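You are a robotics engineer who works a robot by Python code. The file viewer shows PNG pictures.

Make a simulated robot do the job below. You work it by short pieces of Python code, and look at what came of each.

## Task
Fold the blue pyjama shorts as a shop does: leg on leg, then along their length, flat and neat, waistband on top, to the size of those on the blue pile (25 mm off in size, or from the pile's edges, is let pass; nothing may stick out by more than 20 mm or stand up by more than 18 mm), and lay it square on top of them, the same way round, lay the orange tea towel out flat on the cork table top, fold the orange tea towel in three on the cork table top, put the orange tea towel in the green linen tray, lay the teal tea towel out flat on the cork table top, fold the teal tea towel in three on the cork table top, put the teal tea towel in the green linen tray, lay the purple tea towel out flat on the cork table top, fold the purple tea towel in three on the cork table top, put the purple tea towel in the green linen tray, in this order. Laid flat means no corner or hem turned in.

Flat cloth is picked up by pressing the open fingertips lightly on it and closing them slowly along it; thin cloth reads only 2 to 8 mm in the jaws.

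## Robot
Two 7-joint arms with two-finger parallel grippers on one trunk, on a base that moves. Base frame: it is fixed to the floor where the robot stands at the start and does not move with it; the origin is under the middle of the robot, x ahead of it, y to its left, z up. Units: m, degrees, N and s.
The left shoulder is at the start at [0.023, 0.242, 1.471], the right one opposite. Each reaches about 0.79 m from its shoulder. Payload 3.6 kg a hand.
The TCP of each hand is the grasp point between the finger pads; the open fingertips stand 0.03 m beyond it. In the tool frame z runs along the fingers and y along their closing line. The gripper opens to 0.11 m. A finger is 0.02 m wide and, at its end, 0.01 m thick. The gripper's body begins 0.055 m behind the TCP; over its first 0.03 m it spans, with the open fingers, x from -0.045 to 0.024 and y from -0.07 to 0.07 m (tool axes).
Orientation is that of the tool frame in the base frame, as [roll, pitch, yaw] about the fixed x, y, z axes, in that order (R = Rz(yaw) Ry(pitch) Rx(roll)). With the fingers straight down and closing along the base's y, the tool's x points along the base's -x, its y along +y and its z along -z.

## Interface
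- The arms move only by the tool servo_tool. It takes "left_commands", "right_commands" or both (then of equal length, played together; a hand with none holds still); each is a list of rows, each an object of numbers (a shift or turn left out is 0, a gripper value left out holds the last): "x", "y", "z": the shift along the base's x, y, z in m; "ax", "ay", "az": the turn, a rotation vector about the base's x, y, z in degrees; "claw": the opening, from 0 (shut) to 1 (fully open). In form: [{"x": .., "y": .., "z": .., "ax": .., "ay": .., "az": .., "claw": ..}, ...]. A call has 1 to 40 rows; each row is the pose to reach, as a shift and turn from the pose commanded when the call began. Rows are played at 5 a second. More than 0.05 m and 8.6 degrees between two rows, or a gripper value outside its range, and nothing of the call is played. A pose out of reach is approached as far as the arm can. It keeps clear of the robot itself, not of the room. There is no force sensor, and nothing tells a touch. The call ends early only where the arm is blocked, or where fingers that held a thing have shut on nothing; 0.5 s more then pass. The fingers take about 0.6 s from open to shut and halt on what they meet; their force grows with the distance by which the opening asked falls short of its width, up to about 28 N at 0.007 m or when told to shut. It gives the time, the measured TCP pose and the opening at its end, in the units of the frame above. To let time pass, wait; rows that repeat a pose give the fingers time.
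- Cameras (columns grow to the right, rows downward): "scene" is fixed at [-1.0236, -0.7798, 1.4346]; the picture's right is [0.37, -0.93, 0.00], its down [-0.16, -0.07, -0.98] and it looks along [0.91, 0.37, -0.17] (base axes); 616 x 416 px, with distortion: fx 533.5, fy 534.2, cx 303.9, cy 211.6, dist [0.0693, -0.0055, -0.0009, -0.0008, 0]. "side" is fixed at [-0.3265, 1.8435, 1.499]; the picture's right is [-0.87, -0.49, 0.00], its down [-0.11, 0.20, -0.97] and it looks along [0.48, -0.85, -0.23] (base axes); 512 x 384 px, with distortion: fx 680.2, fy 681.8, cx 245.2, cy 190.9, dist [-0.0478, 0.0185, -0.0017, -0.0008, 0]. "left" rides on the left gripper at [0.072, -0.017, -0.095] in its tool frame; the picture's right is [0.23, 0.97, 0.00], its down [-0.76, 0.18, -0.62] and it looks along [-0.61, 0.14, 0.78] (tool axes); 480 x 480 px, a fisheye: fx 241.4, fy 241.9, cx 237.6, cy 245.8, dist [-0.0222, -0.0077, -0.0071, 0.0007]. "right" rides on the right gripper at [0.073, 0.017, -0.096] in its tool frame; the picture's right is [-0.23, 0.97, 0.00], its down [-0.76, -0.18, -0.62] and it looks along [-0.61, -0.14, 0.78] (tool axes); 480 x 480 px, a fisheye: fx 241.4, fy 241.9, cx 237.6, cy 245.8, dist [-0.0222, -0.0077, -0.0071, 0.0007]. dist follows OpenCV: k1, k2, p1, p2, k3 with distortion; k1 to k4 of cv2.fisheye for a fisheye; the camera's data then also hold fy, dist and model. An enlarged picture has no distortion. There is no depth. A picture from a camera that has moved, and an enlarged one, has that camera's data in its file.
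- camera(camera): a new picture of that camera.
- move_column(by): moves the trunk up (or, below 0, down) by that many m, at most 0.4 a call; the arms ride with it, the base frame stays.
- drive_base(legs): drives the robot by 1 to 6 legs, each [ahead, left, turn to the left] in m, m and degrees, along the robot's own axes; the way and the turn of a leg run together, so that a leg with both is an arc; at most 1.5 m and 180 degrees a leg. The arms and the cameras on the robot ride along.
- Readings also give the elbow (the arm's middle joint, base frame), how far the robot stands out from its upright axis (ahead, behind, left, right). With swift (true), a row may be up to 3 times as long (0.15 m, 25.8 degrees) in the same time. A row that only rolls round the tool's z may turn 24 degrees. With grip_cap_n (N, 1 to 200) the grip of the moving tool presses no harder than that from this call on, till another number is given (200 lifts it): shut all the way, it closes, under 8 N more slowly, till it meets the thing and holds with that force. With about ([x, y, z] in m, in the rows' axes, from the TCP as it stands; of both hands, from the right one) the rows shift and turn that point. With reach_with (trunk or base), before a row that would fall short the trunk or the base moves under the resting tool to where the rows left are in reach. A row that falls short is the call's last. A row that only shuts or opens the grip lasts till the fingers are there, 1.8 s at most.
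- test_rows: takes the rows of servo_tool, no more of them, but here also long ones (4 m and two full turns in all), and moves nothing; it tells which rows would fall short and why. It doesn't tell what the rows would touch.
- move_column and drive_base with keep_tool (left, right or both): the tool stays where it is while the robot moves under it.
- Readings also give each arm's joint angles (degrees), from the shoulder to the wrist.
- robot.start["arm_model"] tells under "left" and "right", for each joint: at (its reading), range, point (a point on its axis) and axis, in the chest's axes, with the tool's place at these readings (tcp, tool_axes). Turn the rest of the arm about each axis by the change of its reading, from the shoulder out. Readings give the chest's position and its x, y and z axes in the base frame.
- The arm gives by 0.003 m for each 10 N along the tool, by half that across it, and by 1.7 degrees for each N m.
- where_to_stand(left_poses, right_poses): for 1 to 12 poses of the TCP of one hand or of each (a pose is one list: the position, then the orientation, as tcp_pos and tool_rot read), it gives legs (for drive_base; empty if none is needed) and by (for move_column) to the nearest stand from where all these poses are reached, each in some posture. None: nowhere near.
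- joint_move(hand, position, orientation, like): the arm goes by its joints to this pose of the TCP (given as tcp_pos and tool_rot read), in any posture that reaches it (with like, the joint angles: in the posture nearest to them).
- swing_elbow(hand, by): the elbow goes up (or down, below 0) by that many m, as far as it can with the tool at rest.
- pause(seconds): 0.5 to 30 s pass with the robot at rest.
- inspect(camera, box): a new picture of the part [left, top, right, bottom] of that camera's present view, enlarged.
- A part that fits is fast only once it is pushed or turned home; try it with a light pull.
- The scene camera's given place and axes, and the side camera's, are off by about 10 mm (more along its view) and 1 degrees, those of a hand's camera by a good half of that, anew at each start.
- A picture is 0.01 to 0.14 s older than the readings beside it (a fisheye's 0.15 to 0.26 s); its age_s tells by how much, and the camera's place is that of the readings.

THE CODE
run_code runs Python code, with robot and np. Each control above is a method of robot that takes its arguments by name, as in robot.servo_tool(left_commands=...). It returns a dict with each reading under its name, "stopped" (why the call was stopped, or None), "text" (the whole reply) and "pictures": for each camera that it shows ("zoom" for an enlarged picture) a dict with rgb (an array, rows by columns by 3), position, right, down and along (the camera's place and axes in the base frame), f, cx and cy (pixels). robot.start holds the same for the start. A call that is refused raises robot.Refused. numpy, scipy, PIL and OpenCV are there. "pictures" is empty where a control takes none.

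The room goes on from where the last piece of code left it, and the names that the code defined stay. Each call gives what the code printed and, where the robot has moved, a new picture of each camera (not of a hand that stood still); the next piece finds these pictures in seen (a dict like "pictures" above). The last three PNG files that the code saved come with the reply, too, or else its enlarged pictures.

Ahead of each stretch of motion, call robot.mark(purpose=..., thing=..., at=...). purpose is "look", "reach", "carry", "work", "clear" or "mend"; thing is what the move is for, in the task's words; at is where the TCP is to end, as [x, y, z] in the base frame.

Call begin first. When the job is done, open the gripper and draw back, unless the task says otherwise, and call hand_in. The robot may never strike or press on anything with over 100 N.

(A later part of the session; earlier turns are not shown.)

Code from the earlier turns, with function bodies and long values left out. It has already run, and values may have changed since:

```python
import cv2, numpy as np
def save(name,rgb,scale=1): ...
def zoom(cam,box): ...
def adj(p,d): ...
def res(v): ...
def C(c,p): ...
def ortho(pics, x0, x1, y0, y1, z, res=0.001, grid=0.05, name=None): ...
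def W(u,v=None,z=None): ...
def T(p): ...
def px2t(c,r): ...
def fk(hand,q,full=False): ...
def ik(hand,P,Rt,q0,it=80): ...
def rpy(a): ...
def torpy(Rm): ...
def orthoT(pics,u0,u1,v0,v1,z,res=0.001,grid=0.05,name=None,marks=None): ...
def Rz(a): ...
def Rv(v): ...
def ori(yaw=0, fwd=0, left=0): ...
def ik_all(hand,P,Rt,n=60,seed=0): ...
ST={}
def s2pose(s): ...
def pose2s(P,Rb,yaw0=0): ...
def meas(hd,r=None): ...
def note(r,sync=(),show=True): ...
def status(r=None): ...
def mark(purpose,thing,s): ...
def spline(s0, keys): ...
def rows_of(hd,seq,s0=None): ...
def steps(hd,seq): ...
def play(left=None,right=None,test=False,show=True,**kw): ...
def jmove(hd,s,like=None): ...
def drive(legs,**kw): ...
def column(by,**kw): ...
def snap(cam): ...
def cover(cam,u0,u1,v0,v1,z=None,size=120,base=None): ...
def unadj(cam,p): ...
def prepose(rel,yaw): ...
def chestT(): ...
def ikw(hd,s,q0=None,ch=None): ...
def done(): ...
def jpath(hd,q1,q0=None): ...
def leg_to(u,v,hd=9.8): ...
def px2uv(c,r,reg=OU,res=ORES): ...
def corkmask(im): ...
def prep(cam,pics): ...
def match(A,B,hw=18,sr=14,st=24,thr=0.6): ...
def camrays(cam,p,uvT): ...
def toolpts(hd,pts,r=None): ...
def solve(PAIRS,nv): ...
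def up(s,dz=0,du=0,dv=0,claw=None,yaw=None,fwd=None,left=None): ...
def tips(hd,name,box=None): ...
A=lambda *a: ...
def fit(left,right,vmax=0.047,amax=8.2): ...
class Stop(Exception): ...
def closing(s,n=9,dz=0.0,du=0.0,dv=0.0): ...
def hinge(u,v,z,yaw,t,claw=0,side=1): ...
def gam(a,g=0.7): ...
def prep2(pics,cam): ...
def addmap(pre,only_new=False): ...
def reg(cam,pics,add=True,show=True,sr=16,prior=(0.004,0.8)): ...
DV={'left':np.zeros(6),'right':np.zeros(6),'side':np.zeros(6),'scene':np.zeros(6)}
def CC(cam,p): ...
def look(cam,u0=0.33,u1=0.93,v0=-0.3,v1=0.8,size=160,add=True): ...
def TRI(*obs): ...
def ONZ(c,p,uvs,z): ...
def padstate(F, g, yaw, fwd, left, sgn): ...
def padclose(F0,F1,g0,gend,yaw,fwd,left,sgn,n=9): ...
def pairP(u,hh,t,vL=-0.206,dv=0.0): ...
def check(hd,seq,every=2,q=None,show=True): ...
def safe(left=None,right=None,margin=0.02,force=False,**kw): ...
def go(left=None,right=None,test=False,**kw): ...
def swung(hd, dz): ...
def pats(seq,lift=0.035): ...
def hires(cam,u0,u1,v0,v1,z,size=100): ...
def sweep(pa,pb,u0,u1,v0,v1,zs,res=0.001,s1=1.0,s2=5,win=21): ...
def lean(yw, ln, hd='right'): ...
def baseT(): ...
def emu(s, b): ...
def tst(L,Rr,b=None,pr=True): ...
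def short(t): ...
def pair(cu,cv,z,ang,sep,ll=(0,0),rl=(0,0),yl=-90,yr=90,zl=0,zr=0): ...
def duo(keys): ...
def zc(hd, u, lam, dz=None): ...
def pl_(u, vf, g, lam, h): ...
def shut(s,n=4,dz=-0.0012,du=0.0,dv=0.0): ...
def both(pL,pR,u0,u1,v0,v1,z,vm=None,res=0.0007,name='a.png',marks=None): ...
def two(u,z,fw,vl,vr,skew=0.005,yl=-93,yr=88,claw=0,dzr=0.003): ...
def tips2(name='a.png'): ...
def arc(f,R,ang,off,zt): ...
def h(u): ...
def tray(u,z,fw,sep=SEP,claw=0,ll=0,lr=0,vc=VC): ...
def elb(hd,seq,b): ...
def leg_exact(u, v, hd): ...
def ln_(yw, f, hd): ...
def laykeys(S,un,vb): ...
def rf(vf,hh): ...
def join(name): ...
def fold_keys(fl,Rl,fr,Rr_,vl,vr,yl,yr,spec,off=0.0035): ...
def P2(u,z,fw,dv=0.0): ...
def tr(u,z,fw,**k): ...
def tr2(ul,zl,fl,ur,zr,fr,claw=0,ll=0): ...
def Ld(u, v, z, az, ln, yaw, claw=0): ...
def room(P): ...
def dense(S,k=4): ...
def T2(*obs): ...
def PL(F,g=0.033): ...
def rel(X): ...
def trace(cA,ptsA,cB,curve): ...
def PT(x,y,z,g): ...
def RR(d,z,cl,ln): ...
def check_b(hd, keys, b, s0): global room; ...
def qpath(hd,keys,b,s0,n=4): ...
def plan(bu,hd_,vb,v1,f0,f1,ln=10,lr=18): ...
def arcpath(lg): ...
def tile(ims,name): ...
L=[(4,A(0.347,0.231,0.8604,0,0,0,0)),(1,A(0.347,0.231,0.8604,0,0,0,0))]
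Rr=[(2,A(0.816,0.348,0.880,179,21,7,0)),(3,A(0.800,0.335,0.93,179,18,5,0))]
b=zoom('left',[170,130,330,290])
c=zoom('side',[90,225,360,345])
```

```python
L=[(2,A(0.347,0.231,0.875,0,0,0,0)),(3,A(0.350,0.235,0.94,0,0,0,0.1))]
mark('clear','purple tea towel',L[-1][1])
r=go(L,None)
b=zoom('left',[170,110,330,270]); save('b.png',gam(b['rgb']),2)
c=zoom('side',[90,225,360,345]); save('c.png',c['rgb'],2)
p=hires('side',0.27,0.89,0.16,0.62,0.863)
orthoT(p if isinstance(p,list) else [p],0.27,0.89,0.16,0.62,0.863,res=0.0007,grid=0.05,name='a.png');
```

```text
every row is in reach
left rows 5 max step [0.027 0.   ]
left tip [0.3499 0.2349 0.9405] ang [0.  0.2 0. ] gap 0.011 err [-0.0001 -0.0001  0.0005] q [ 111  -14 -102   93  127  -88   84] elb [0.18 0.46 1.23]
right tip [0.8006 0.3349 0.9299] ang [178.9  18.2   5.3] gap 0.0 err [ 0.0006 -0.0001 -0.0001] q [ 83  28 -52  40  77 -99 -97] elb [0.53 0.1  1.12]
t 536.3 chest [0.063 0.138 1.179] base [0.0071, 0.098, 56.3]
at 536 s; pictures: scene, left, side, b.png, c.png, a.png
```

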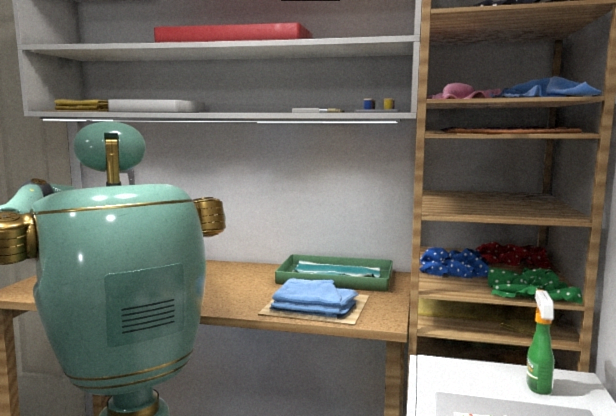

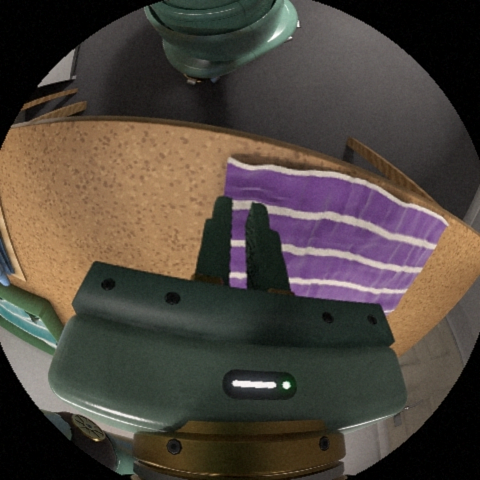

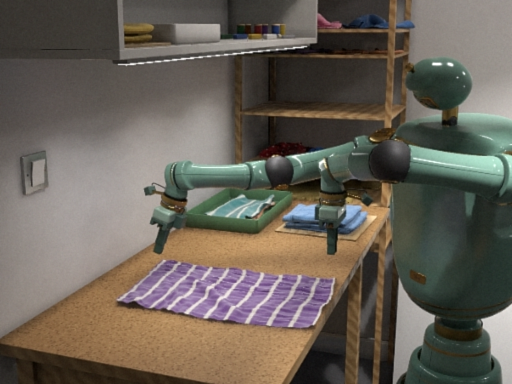

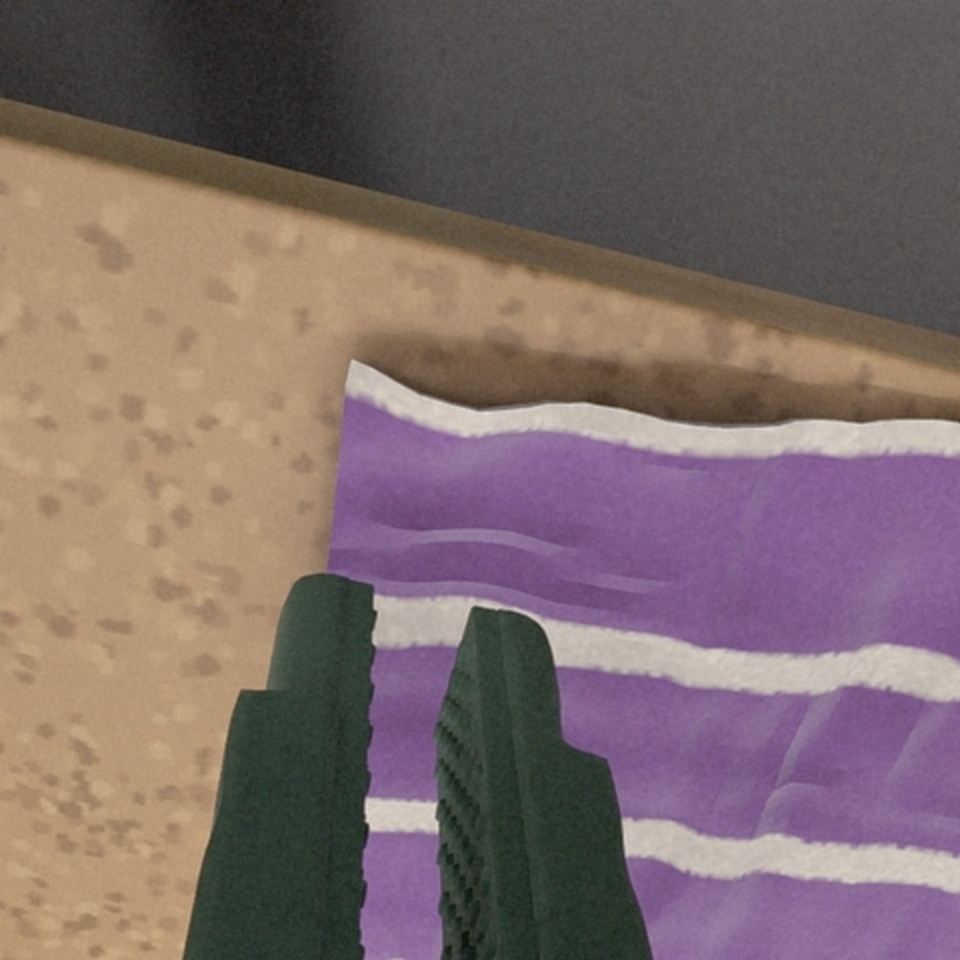

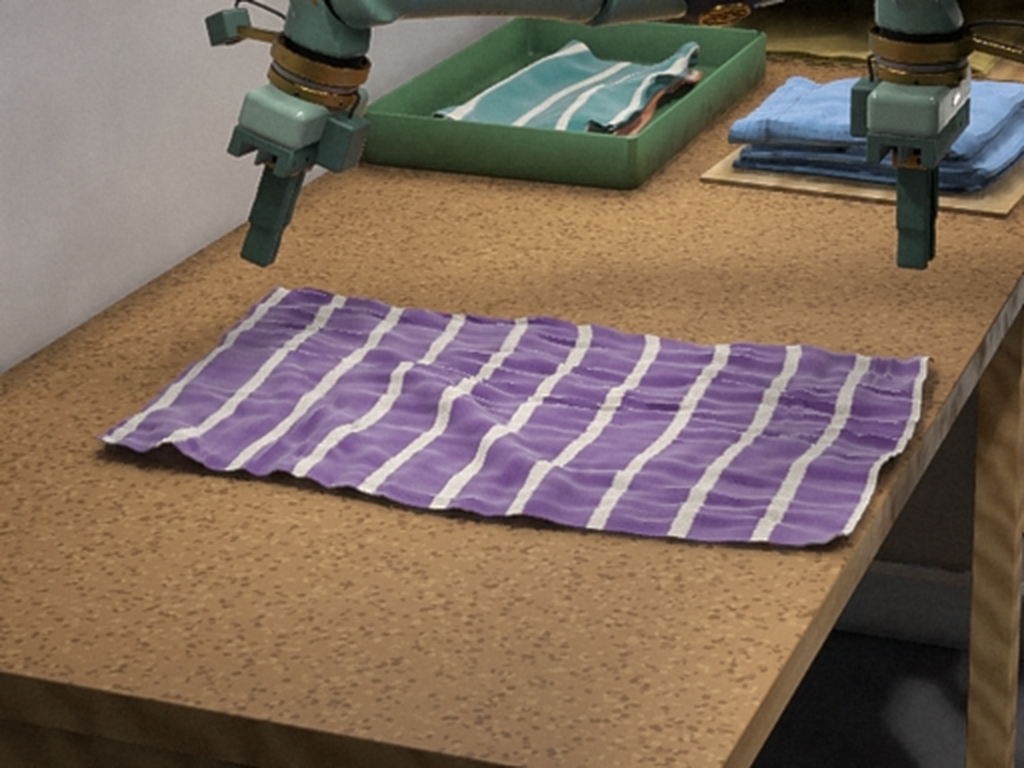

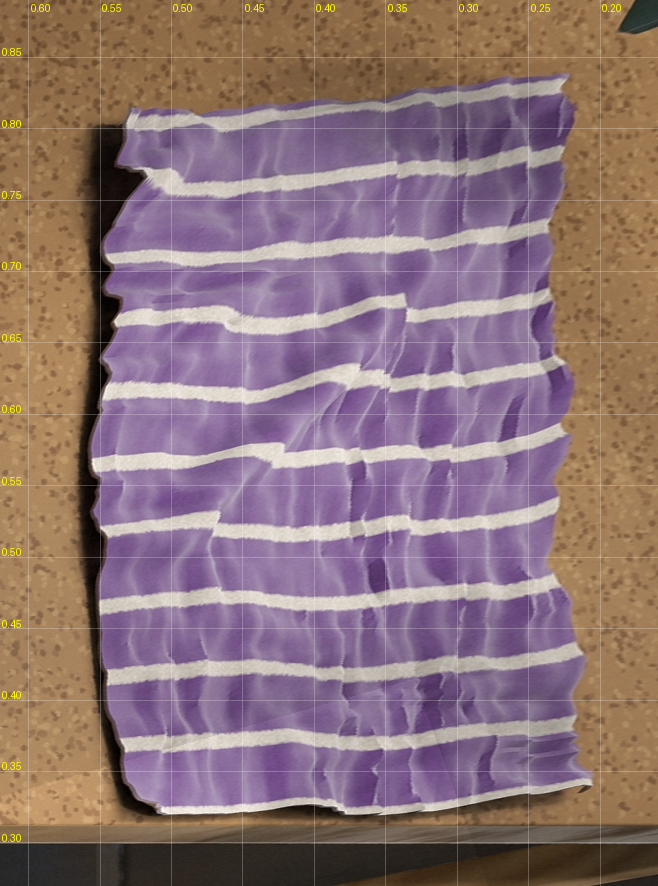

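```python
leg=leg_exact(0.05,0.385,0); print(leg); 
try: print(np.round(arcpath(leg),3))
except Exception as e: print(e)
tgtL=A(0.79,0.52,0.93,-90,25,0,0)
mark('reach','purple tea towel',tgtL)
r=drive([leg]); print(baseT(), ST)
```

```text
[0.14239426935380375, 0.2628818443903133, -46.5]
0.2 [0.01  0.153] [array([0.354, 0.239]), array([0.815, 0.264])]
0.4 [0.006 0.213] [array([0.359, 0.241]), array([0.818, 0.193])]
0.6 [0.011 0.273] [array([0.365, 0.243]), array([0.809, 0.121])]
0.8 [0.026 0.33 ] [array([0.37 , 0.244]), array([0.789, 0.052])]
1.0 [0.05  0.385] [array([0.376, 0.244]), array([ 0.758, -0.013])]
unsupported operand type(s) for *: 'NoneType' and 'float'
left tip [0.3746 0.2443 0.9403] ang [-46.2   0.1  -0.1] gap 0.011 err [0. 0. 0.] q [ 111  -14 -102   93  127  -88   84] elb [0.41 0.52 1.23]
right tip [ 0.7583 -0.0116  0.9307] ang [132.7  15.9  -9.5] gap 0.0 err [0. 0. 0.] q [ 84  27 -52  39  77 -99 -97] elb [0.41 0.02 1.12]
t 539.3 chest [0.106 0.385 1.179] base [-0.0149, 0.3854, 9.8]
[0.0509 0.3823 0.    ] {'left': array([  0.3746,   0.2443,   0.9403, -46.2   ,   0.1384,  -0.1444,   0.1   ]), 'right': array([  0.7583,  -0.0116,   0.9307, 132.7462,  15.9363,  -9.5442,   0.    ])}
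at 539 s; pictures: scene, right, left, side
```

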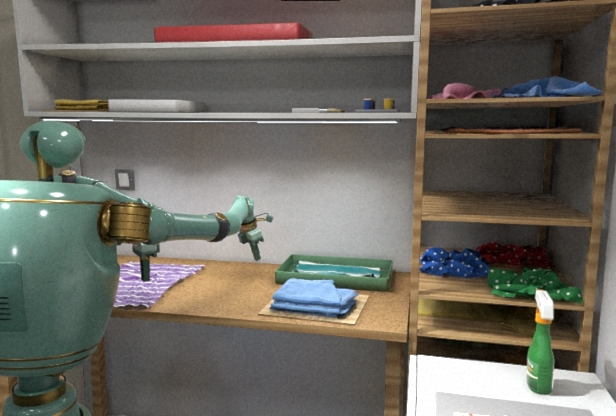

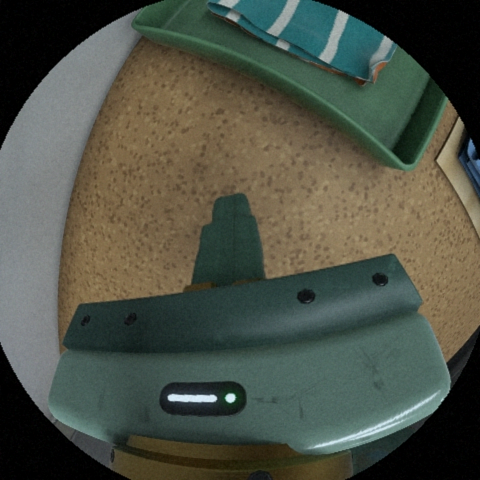

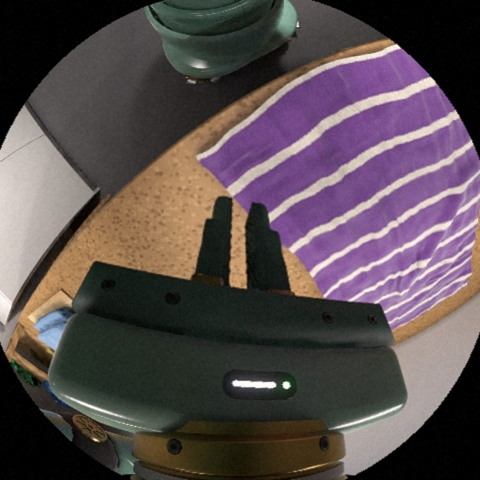

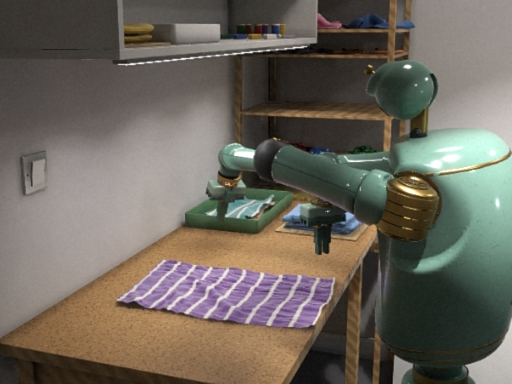

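```python
L=[(5,A(0.50,0.38,0.96,-65,6,0,0)),(5,A(0.70,0.49,0.95,-85,18,0,0)),(4,A(0.785,0.520,0.915,-90,25,0,0))]
Rr=[(5,A(0.63,0.05,0.96,118,8,-5,0.1)),(5,A(0.45,0.17,0.975,98,2,-1,0.25)),(4,A(0.385,0.232,0.97,90,0,0,0.31))]
print(go(L,Rr,test=True)['text'])
print(go(L+[(3,A(0.79,0.522,0.866,-90,25,0,0)),(3,A(0.812,0.535,0.866,-90,27,0,0))],None,test=True)['text'])
```

```text
left rows 15 max step [0.042 4.549]
right rows 15 max step [0.039 4.017]
every row is in reach
every row is in reach
left ik err 0.0024 {}
left rows 21 max step [0.042 4.549]
left hand would fall short: row 21 (row 21: the arm is stretched; short by 0.005 m and 0.0 degrees; the last pose is in reach with the trunk moved by -0.1 m; with reach_with the robot looks for a place from which the rows are in reach)
left hand would fall short: row 21 (row 21: the arm is stretched; short by 0.005 m and 0.0 degrees; the last pose is in reach with the trunk moved by -0.1 m; with reach_with the robot looks for a place from which the rows are in reach)
at 539 s; pictures: scene, side
```

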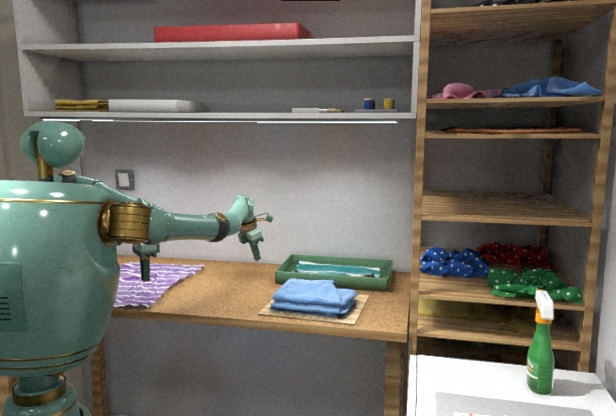

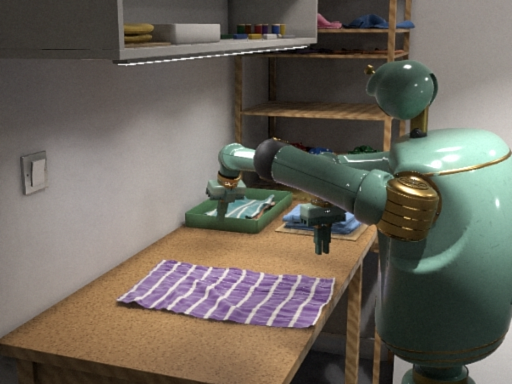

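```python
L=[(5,A(0.50,0.38,0.96,-65,8,0,0)),(5,A(0.70,0.49,0.95,-85,22,0,0)),(4,A(0.792,0.520,0.905,-90,31,0,0))]
mark('reach','purple tea towel',L[-1][1])
r=go(L,Rr)
pL=robot.camera(camera='left')['pictures']['left']
p=hires('left',0.70,0.86,0.44,0.60,0.865)
orthoT(p if isinstance(p,list) else [p],0.68,0.86,0.42,0.60,0.865,res=0.0003,grid=0.01,name='a.png');
```

```text
every row is in reach
left rows 15 max step [0.042 4.716]
right rows 15 max step [0.039 4.017]
left tip [0.7919 0.5205 0.9047] ang [-90.   30.8   0.1] gap 0.0 err [-0.0001  0.0005 -0.0003] q [ 90  12 -90  49  84 -70 -28] elb [0.43 0.67 1.13]
right tip [0.3847 0.2321 0.9698] ang [90.  -0.1 -0.2] gap 0.033 err [-0.0003  0.0001 -0.0002] q [  91   44  -79  137  132 -122   44] elb [ 0.37 -0.05  1.15]
t 542.8 chest [0.106 0.385 1.179] base [-0.0149, 0.3855, 9.8]
at 543 s; pictures: scene, right, left, side, a.png
```

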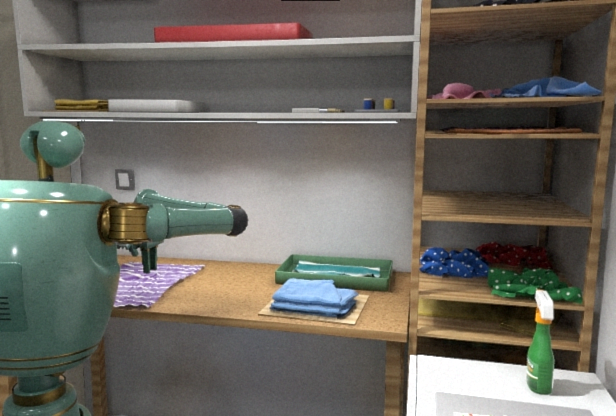

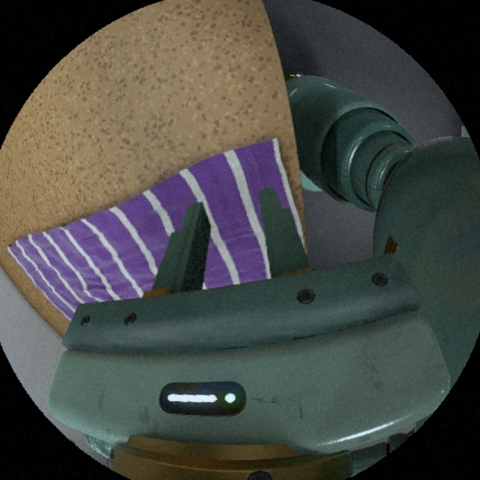

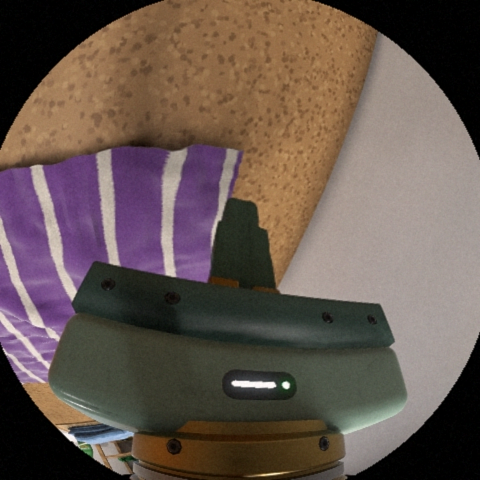

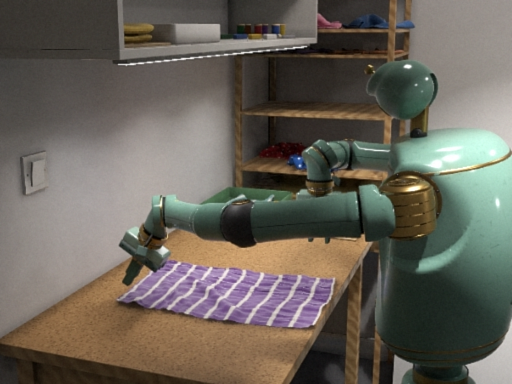

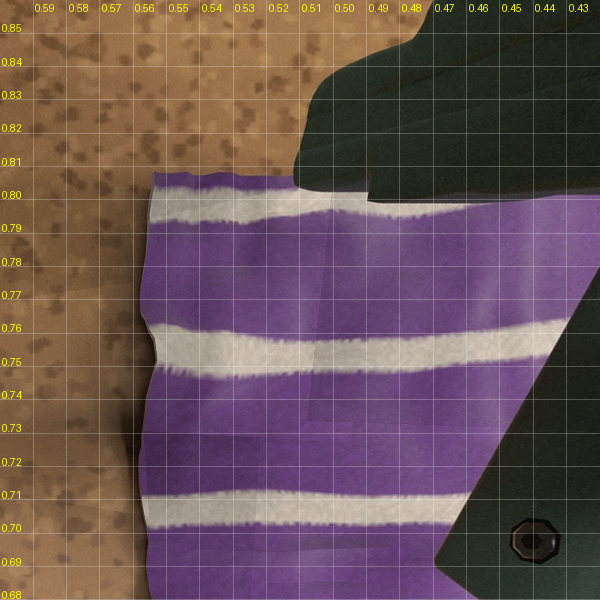

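```python
L=[(3,A(0.799,0.534,0.8665,-90,33,0,0)),(1,A(0.799,0.534,0.8663,-90,33,0,0)),(4,A(0.820,0.541,0.8665,-90,35,0,0)),(1,A(0.820,0.541,0.8665,-90,35,0,0))]
mark('work','purple tea towel',L[-1][1])
r=go(L,None)
c=zoom('side',[90,225,360,345]); save('c.png',c['rgb'],2)
```

```text
left ik err 0.0002 {'body-table': (0.036, 8)}
every row is in reach
left rows 9 max step [0.017 0.833]
left tip [0.8196 0.541  0.867 ] ang [-90.   34.7   0.1] gap 0.0 err [-0.0004  0.      0.0005] q [ 86   8 -89  34  79 -57 -39] elb [0.43 0.64 1.11]
right tip [0.3847 0.2319 0.9698] ang [90.  -0.1 -0.2] gap 0.033 err [-0.0003 -0.0001 -0.0002] q [  91   44  -79  137  132 -122   44] elb [ 0.37 -0.05  1.15]
t 544.8 chest [0.106 0.385 1.179] base [-0.0149, 0.3855, 9.8]
at 545 s; pictures: scene, left, side, c.png
```

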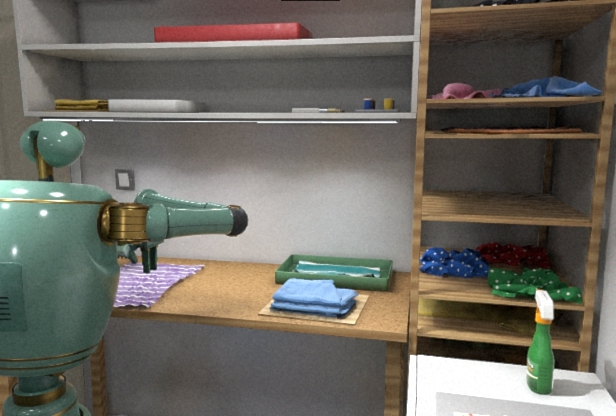

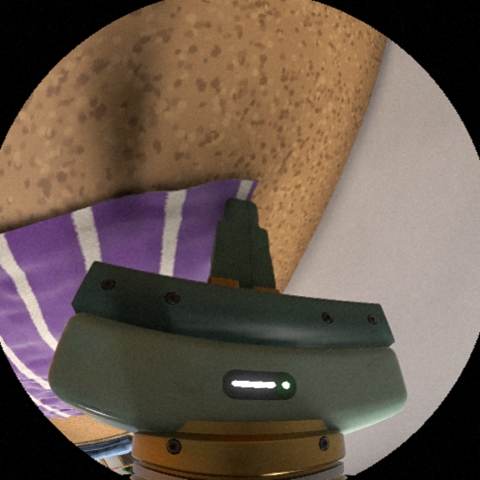

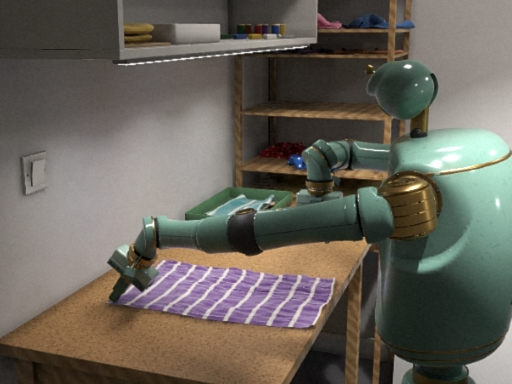

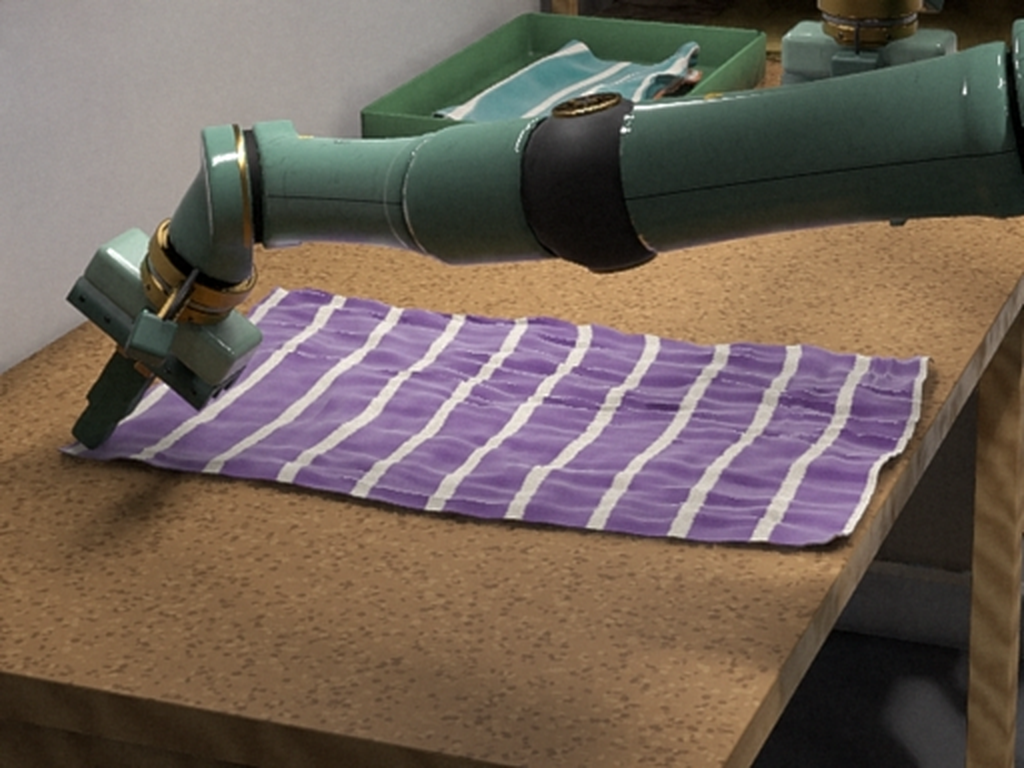

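```python
L=[(2,A(0.818,0.541,0.890,-90,34,0,0)),(4,A(0.72,0.54,0.965,-90,22,0,0.1)),(7,A(0.47,0.535,0.98,-90,4,0,0.28)),(3,A(0.385,0.53,0.97,-90,0,0,0.31))]
mark('reach','purple tea towel',L[-1][1])
r=go(L,None)
c=zoom('side',[90,225,360,345]); save('c.png',c['rgb'],2)
pL=robot.camera(camera='left')['pictures']['left']; pR=robot.camera(camera='right')['pictures']['right']
both(pL,pR,0.28,0.88,0.16,0.62,0.864,name='a.png')
p=hires('side',0.27,0.89,0.16,0.62,0.863)
orthoT(p if isinstance(p,list) else [p],0.27,0.89,0.16,0.62,0.863,res=0.0007,grid=0.05,name='b.png');
```

```text
left ik err 0.0002 {'body-table': (0.046, 0)}
every row is in reach
left rows 16 max step [0.037 3.703]
left tip [0.3849 0.5305 0.9695] ang [-90.   -0.   -0.2] gap 0.0338 err [-0.0001  0.0005 -0.0005] q [ 112   43 -100  136  126  -98   33] elb [0.37 0.82 1.23]
right tip [0.3849 0.232  0.9698] ang [90.  -0.1 -0.2] gap 0.033 err [-0.0001 -0.     -0.0002] q [  91   44  -79  137  133 -122   44] elb [ 0.37 -0.05  1.15]
t 548.4 chest [0.106 0.385 1.179] base [-0.0149, 0.3855, 9.8]
Traceback (most recent call last):
  File "code257", line 6, in <module>
    both(pL,pR,0.28,0.88,0.16,0.62,0.864,name='a.png')
    ~~~~^^^^^^^^^^^^^^^^^^^^^^^^^^^^^^^^^^^^^^^^^^^^^^
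  File "code118", line 7, in both
    orthoT(pL,u0,u1,vm,v1,z,res=res,grid=0.05,name='t1.png',marks=marks); orthoT(pR,u0,u1,v0,vm,z,res=res,grid=0.05,name='t2.png',marks=marks)
    ~~~~~~^^^^^^^^^^^^^^^^^^^^^^^^^^^^^^^^^^^^^^^^^^^^^^^^^^^^^^^^^^^^^^
  File "code9", line 34, in orthoT
    uv=proj(p,P).astype(np.float32).reshape(Uu.shape+(2,)); H,Wd=p['rgb'].shape[:2]
       ~~~~^^^^^
  File "code2", line 26, in proj
    P=np.array(P,float).reshape(-1,3); c=(P-p['position'])@camR(p); m=p.get('model',None)
                                            ~^^^^^^^^^^^^
TypeError: string indices must be integers, not 'str'
at 548 s; pictures: scene, left, side, c.png
```

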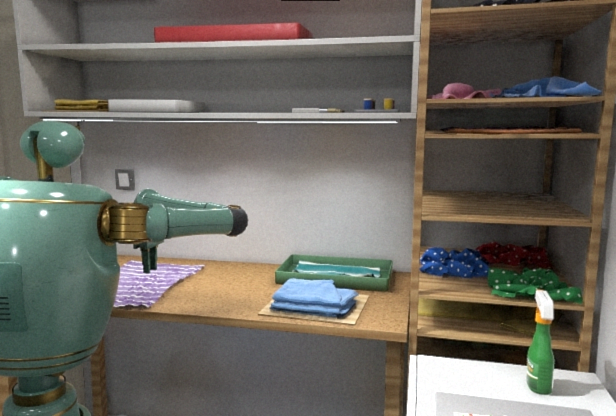

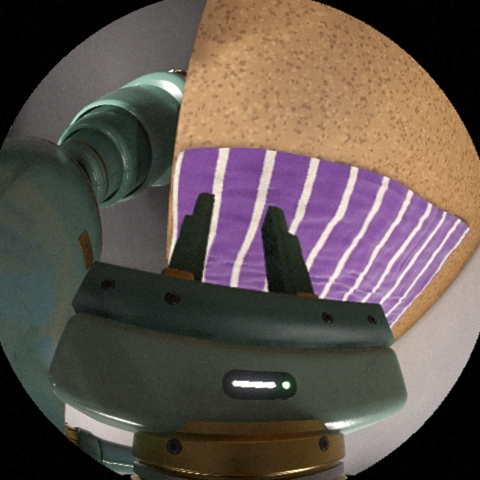

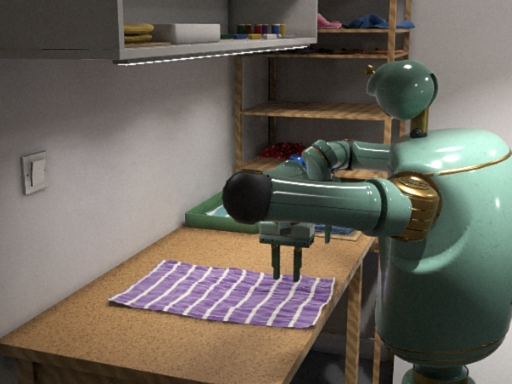

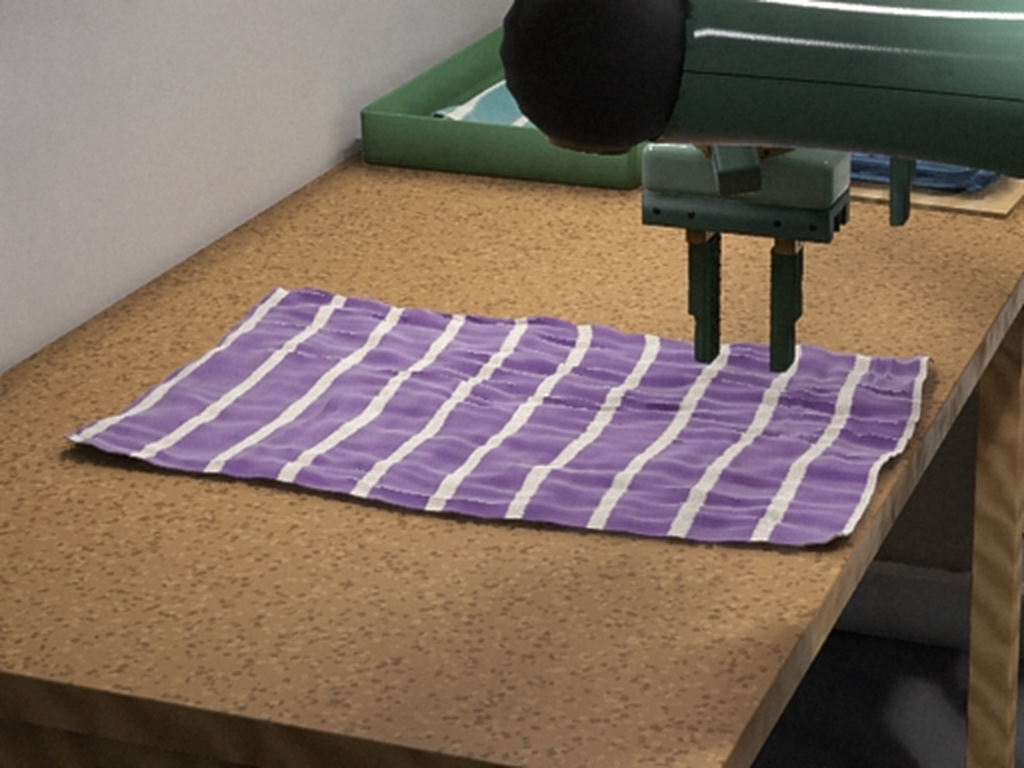

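```python
pl=hires('left',0.30,0.42,0.46,0.58,0.864); pr=hires('right',0.30,0.42,0.18,0.30,0.864)
orthoT(pl,0.30,0.43,0.46,0.59,0.864,res=0.00025,grid=0.01,name='t1.png'); orthoT(pr,0.30,0.43,0.17,0.30,0.864,res=0.00025,grid=0.01,name='t2.png')
from PIL import Image
i1,i2=Image.open('t1.png'),Image.open('t2.png'); im=Image.new('RGB',(i1.width+i2.width,i1.height)); im.paste(i1,(0,0)); im.paste(i2,(i1.width,0)); im.save('a.png')
z1=zoom('side',[285,300,335,337]); z2=zoom('side',[100,280,150,317]); z3=zoom('side',[145,245,195,282]); z4=zoom('side',[305,260,355,297])
im=np.vstack([np.hstack([z2['rgb'],z3['rgb']]),np.hstack([z1['rgb'],z4['rgb']])]); Image.fromarray(im).save('b.png')
both([pL],[pR],0.28,0.88,0.16,0.62,0.864,name='c.png')
```

```text
at 548 s; pictures: a.png, b.png, c.png
```

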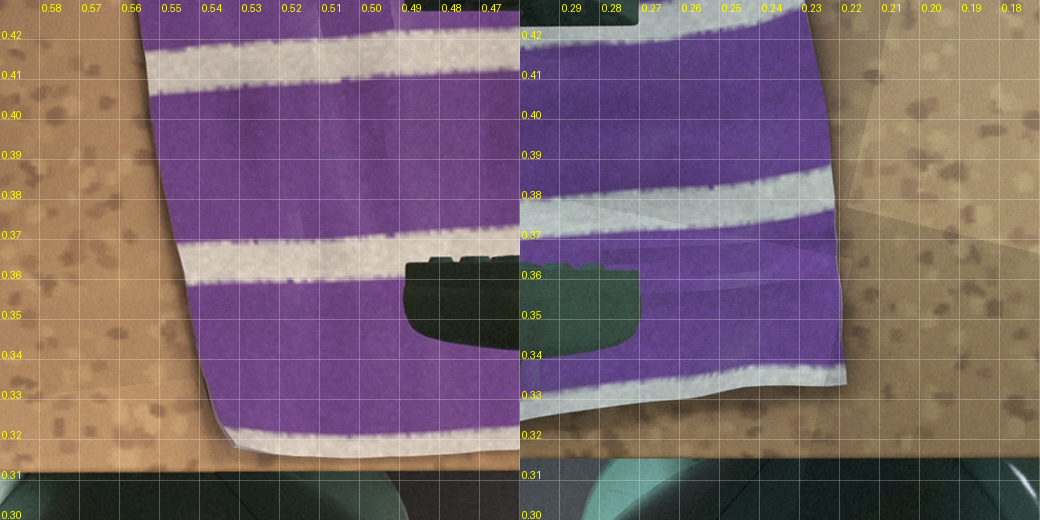

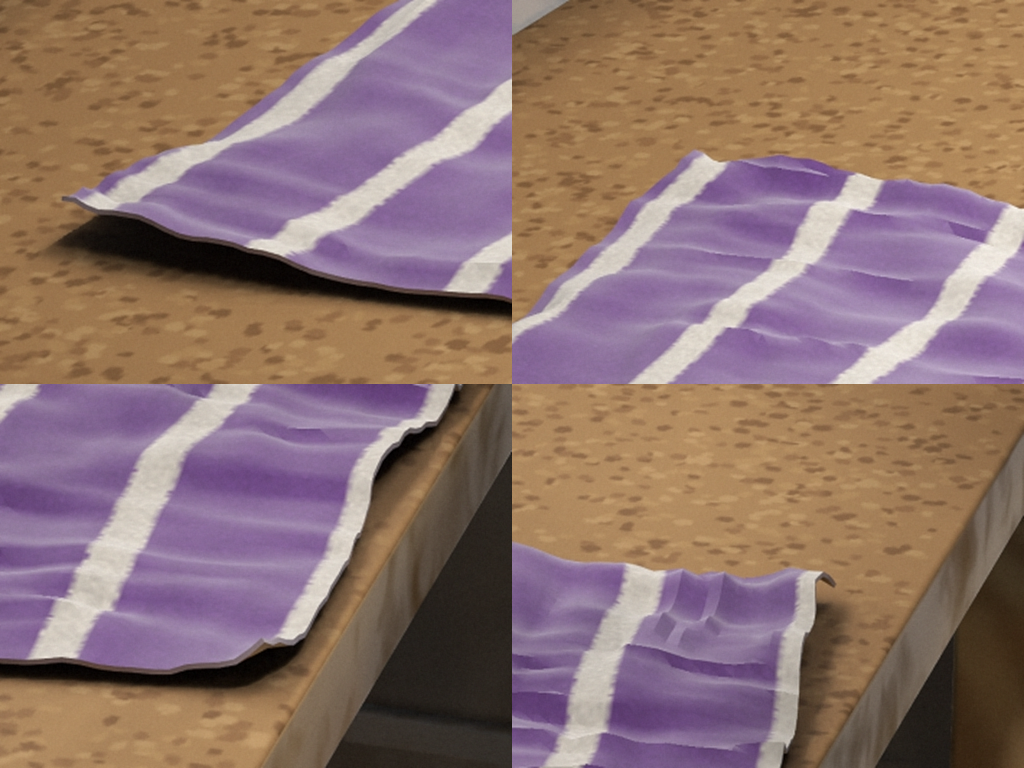

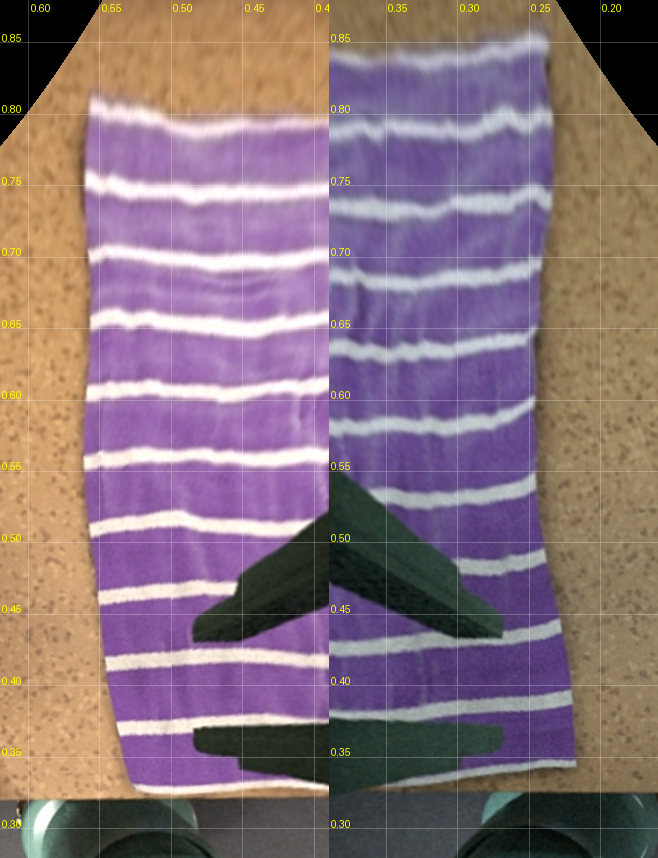

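```python
print(DV)
L=[(3,A(0.345,0.527,0.915,-90,0.8,0,0.31)),(3,A(0.335,0.526,0.880,-90,1.0,0,0.31))]
Rr=[(3,A(0.358,0.233,0.915,90,-0.3,0,0.31)),(3,A(0.350,0.2335,0.882,90,-0.4,0,0.31))]
mark('reach','purple tea towel',L[-1][1])
r=go(L,Rr)
zl=zoom('left',[160,130,320,290]); zr=zoom('right',[160,130,320,290])
orthoT([zl],0.29,0.39,0.47,0.57,0.863,res=0.0002,grid=0.01,name='t1.png'); orthoT([zr],0.30,0.40,0.19,0.29,0.865,res=0.0002,grid=0.01,name='t2.png')
def side2(name='a.png'):
    i1,i2=Image.open('t1.png'),Image.open('t2.png'); im=Image.new('RGB',(i1.width+i2.width,max(i1.height,i2.height))); im.paste(i1,(0,0)); im.paste(i2,(i1.width,0)); im.save(name)
side2()
c=zoom('side',[255,250,355,335]); save('c.png',c['rgb'],2)
```

```text
{'left': array([-0.0018, -0.0021, -0.0054,  0.0038, -0.0023, -0.0039]), 'right': array([ 0.0039, -0.0034,  0.0005, -0.0053,  0.0073, -0.0037]), 'side': array([ 0.0087, -0.0088, -0.0045, -0.0006, -0.0018,  0.001 ]), 'scene': array([0., 0., 0., 0., 0., 0.])}
left ik err 0.0071 {}
every row is in reach
left rows 6 max step [0.026 0.321]
right rows 6 max step [0.024 0.119]
left tip [0.3353 0.5258 0.8797] ang [-90.    1.    0.1] gap 0.0338 err [ 0.0003 -0.0002 -0.0003] q [  98   39 -109  144  101  -95   45] elb [0.38 0.8  1.16]
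right tip [0.35   0.2332 0.8823] ang [89.9 -0.1 -0.2] gap 0.033 err [-0.     -0.0003  0.0003] q [  74   45  -84  142  111 -119   46] elb [ 0.35 -0.05  1.08]
t 550.1 chest [0.106 0.385 1.18 ] base [-0.0149, 0.3855, 9.8]
at 550 s; pictures: scene, right, left, side, t2.png, a.png, c.png
```

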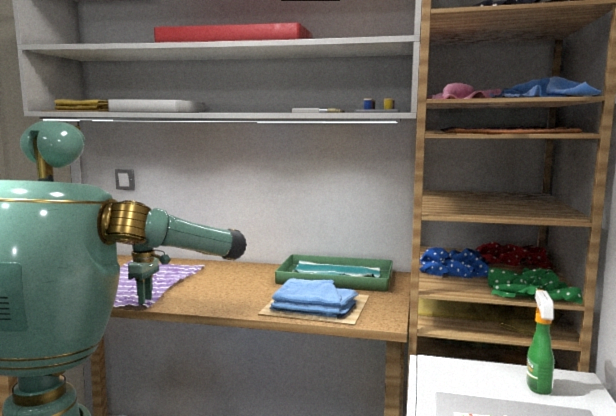

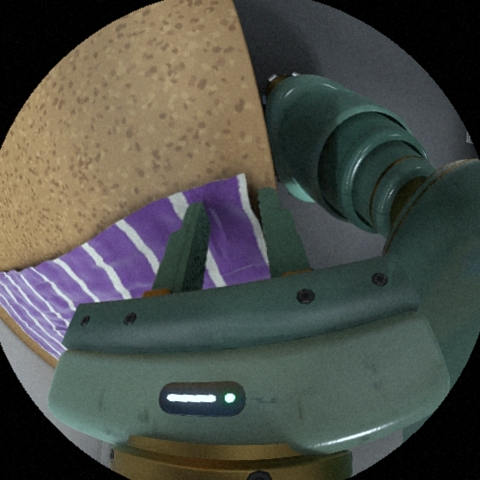

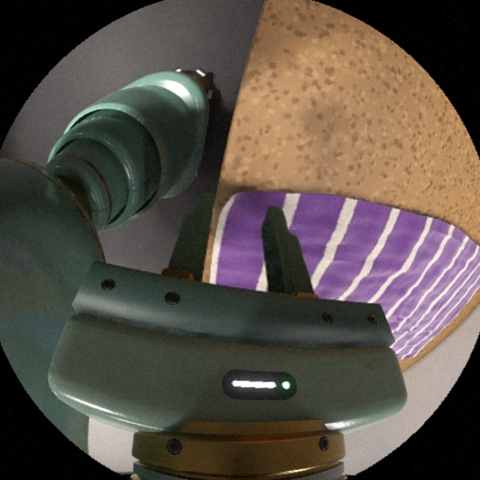

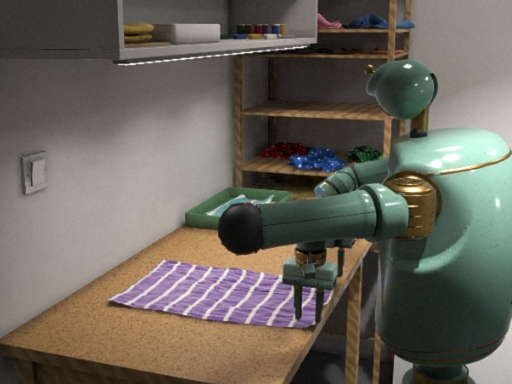

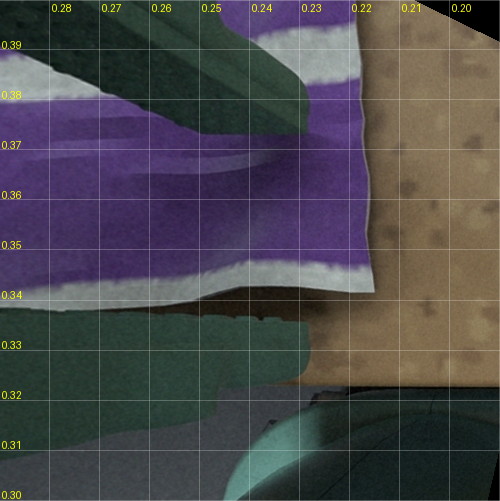

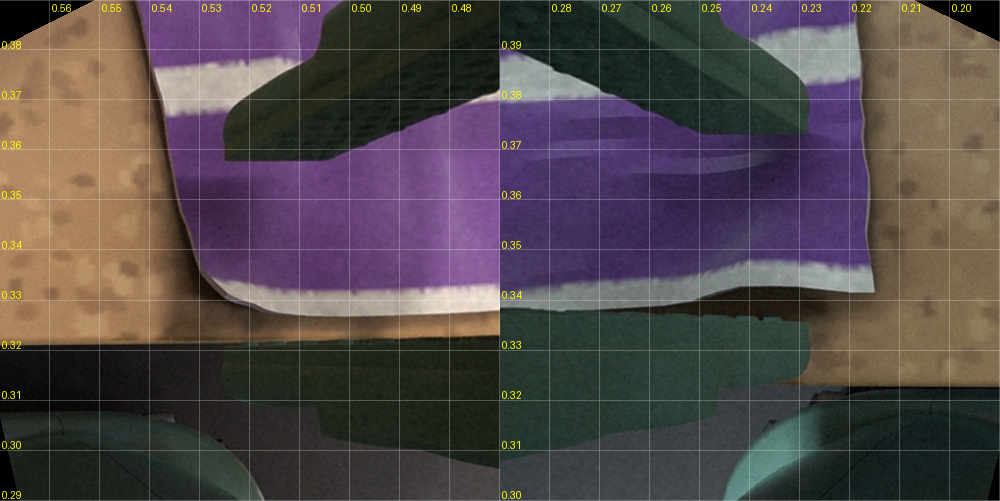

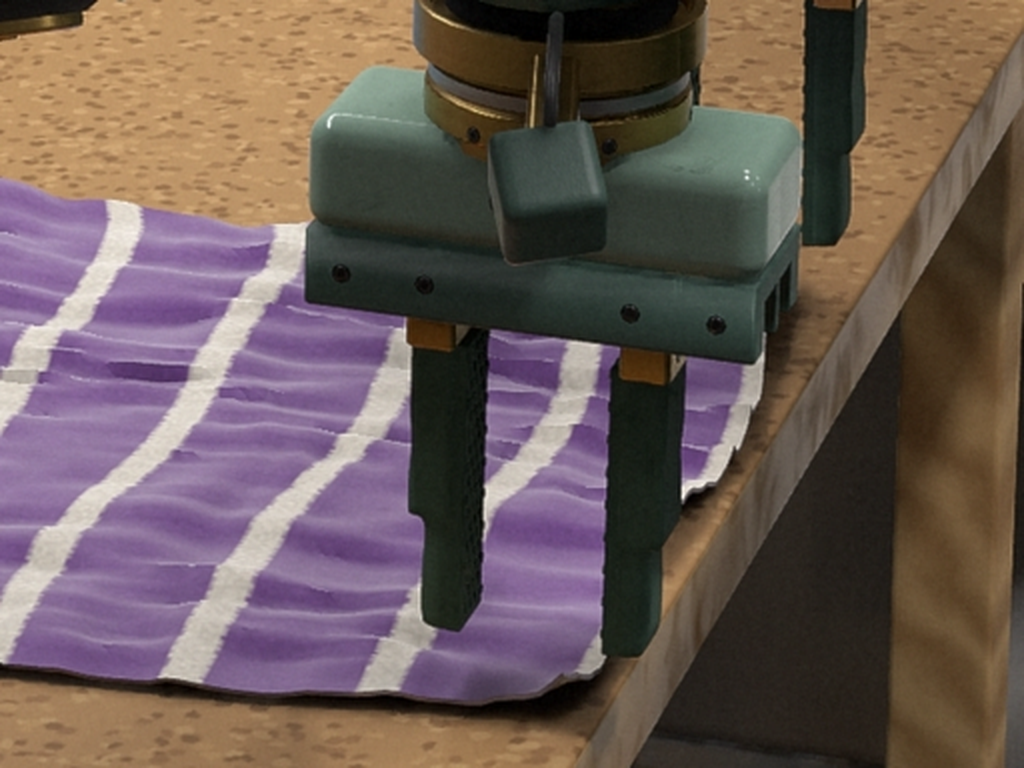

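```python
L=[(3,A(0.3385,0.524,0.8597,-90,1.2,0,0.31)),(1,A(0.3385,0.524,0.8595,-90,1.2,0,0.31))]
Rr=[(3,A(0.352,0.2325,0.8622,90,-0.3,0,0.31)),(1,A(0.352,0.2325,0.862,90,-0.3,0,0.31))]
mark('reach','purple tea towel',L[-1][1])
r=go(L,Rr)
zl=zoom('left',[170,150,310,290]); zr=zoom('right',[170,150,310,290])
Image.fromarray(np.hstack([gam(zl['rgb']),gam(zr['rgb'])])).save('a.png')
```

```text
every row is in reach
left rows 4 max step [0.009 0.083]
right rows 4 max step [0.008 0.042]
left tip [0.3376 0.5245 0.8609] ang [-90.    1.    0.2] gap 0.034 err [-0.0009  0.0005  0.0014] q [  95   38 -110  142   97  -94   44] elb [0.38 0.8  1.15]
right tip [0.3515 0.233  0.8641] ang [90.  -0.  -0.2] gap 0.0328 err [-0.0005  0.0005  0.0021] q [  71   45  -84  140  106 -118   43] elb [ 0.34 -0.06  1.07]
t 550.9 chest [0.105 0.385 1.18 ] base [-0.0149, 0.3855, 9.8]
Traceback (most recent call last):
  File "code260", line 6, in <module>
    Image.fromarray(np.hstack([gam(zl['rgb']),gam(zr['rgb'])])).save('a.png')
    ~~~~~~~~~~~~~~~^^^^^^^^^^^^^^^^^^^^^^^^^^^^^^^^^^^^^^^^^^^^
TypeError: Cannot handle this data type: (1, 1, 3), <f8
at 551 s; pictures: scene, right, left, side, 2456_zoom.png, 2457_zoom.png
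```

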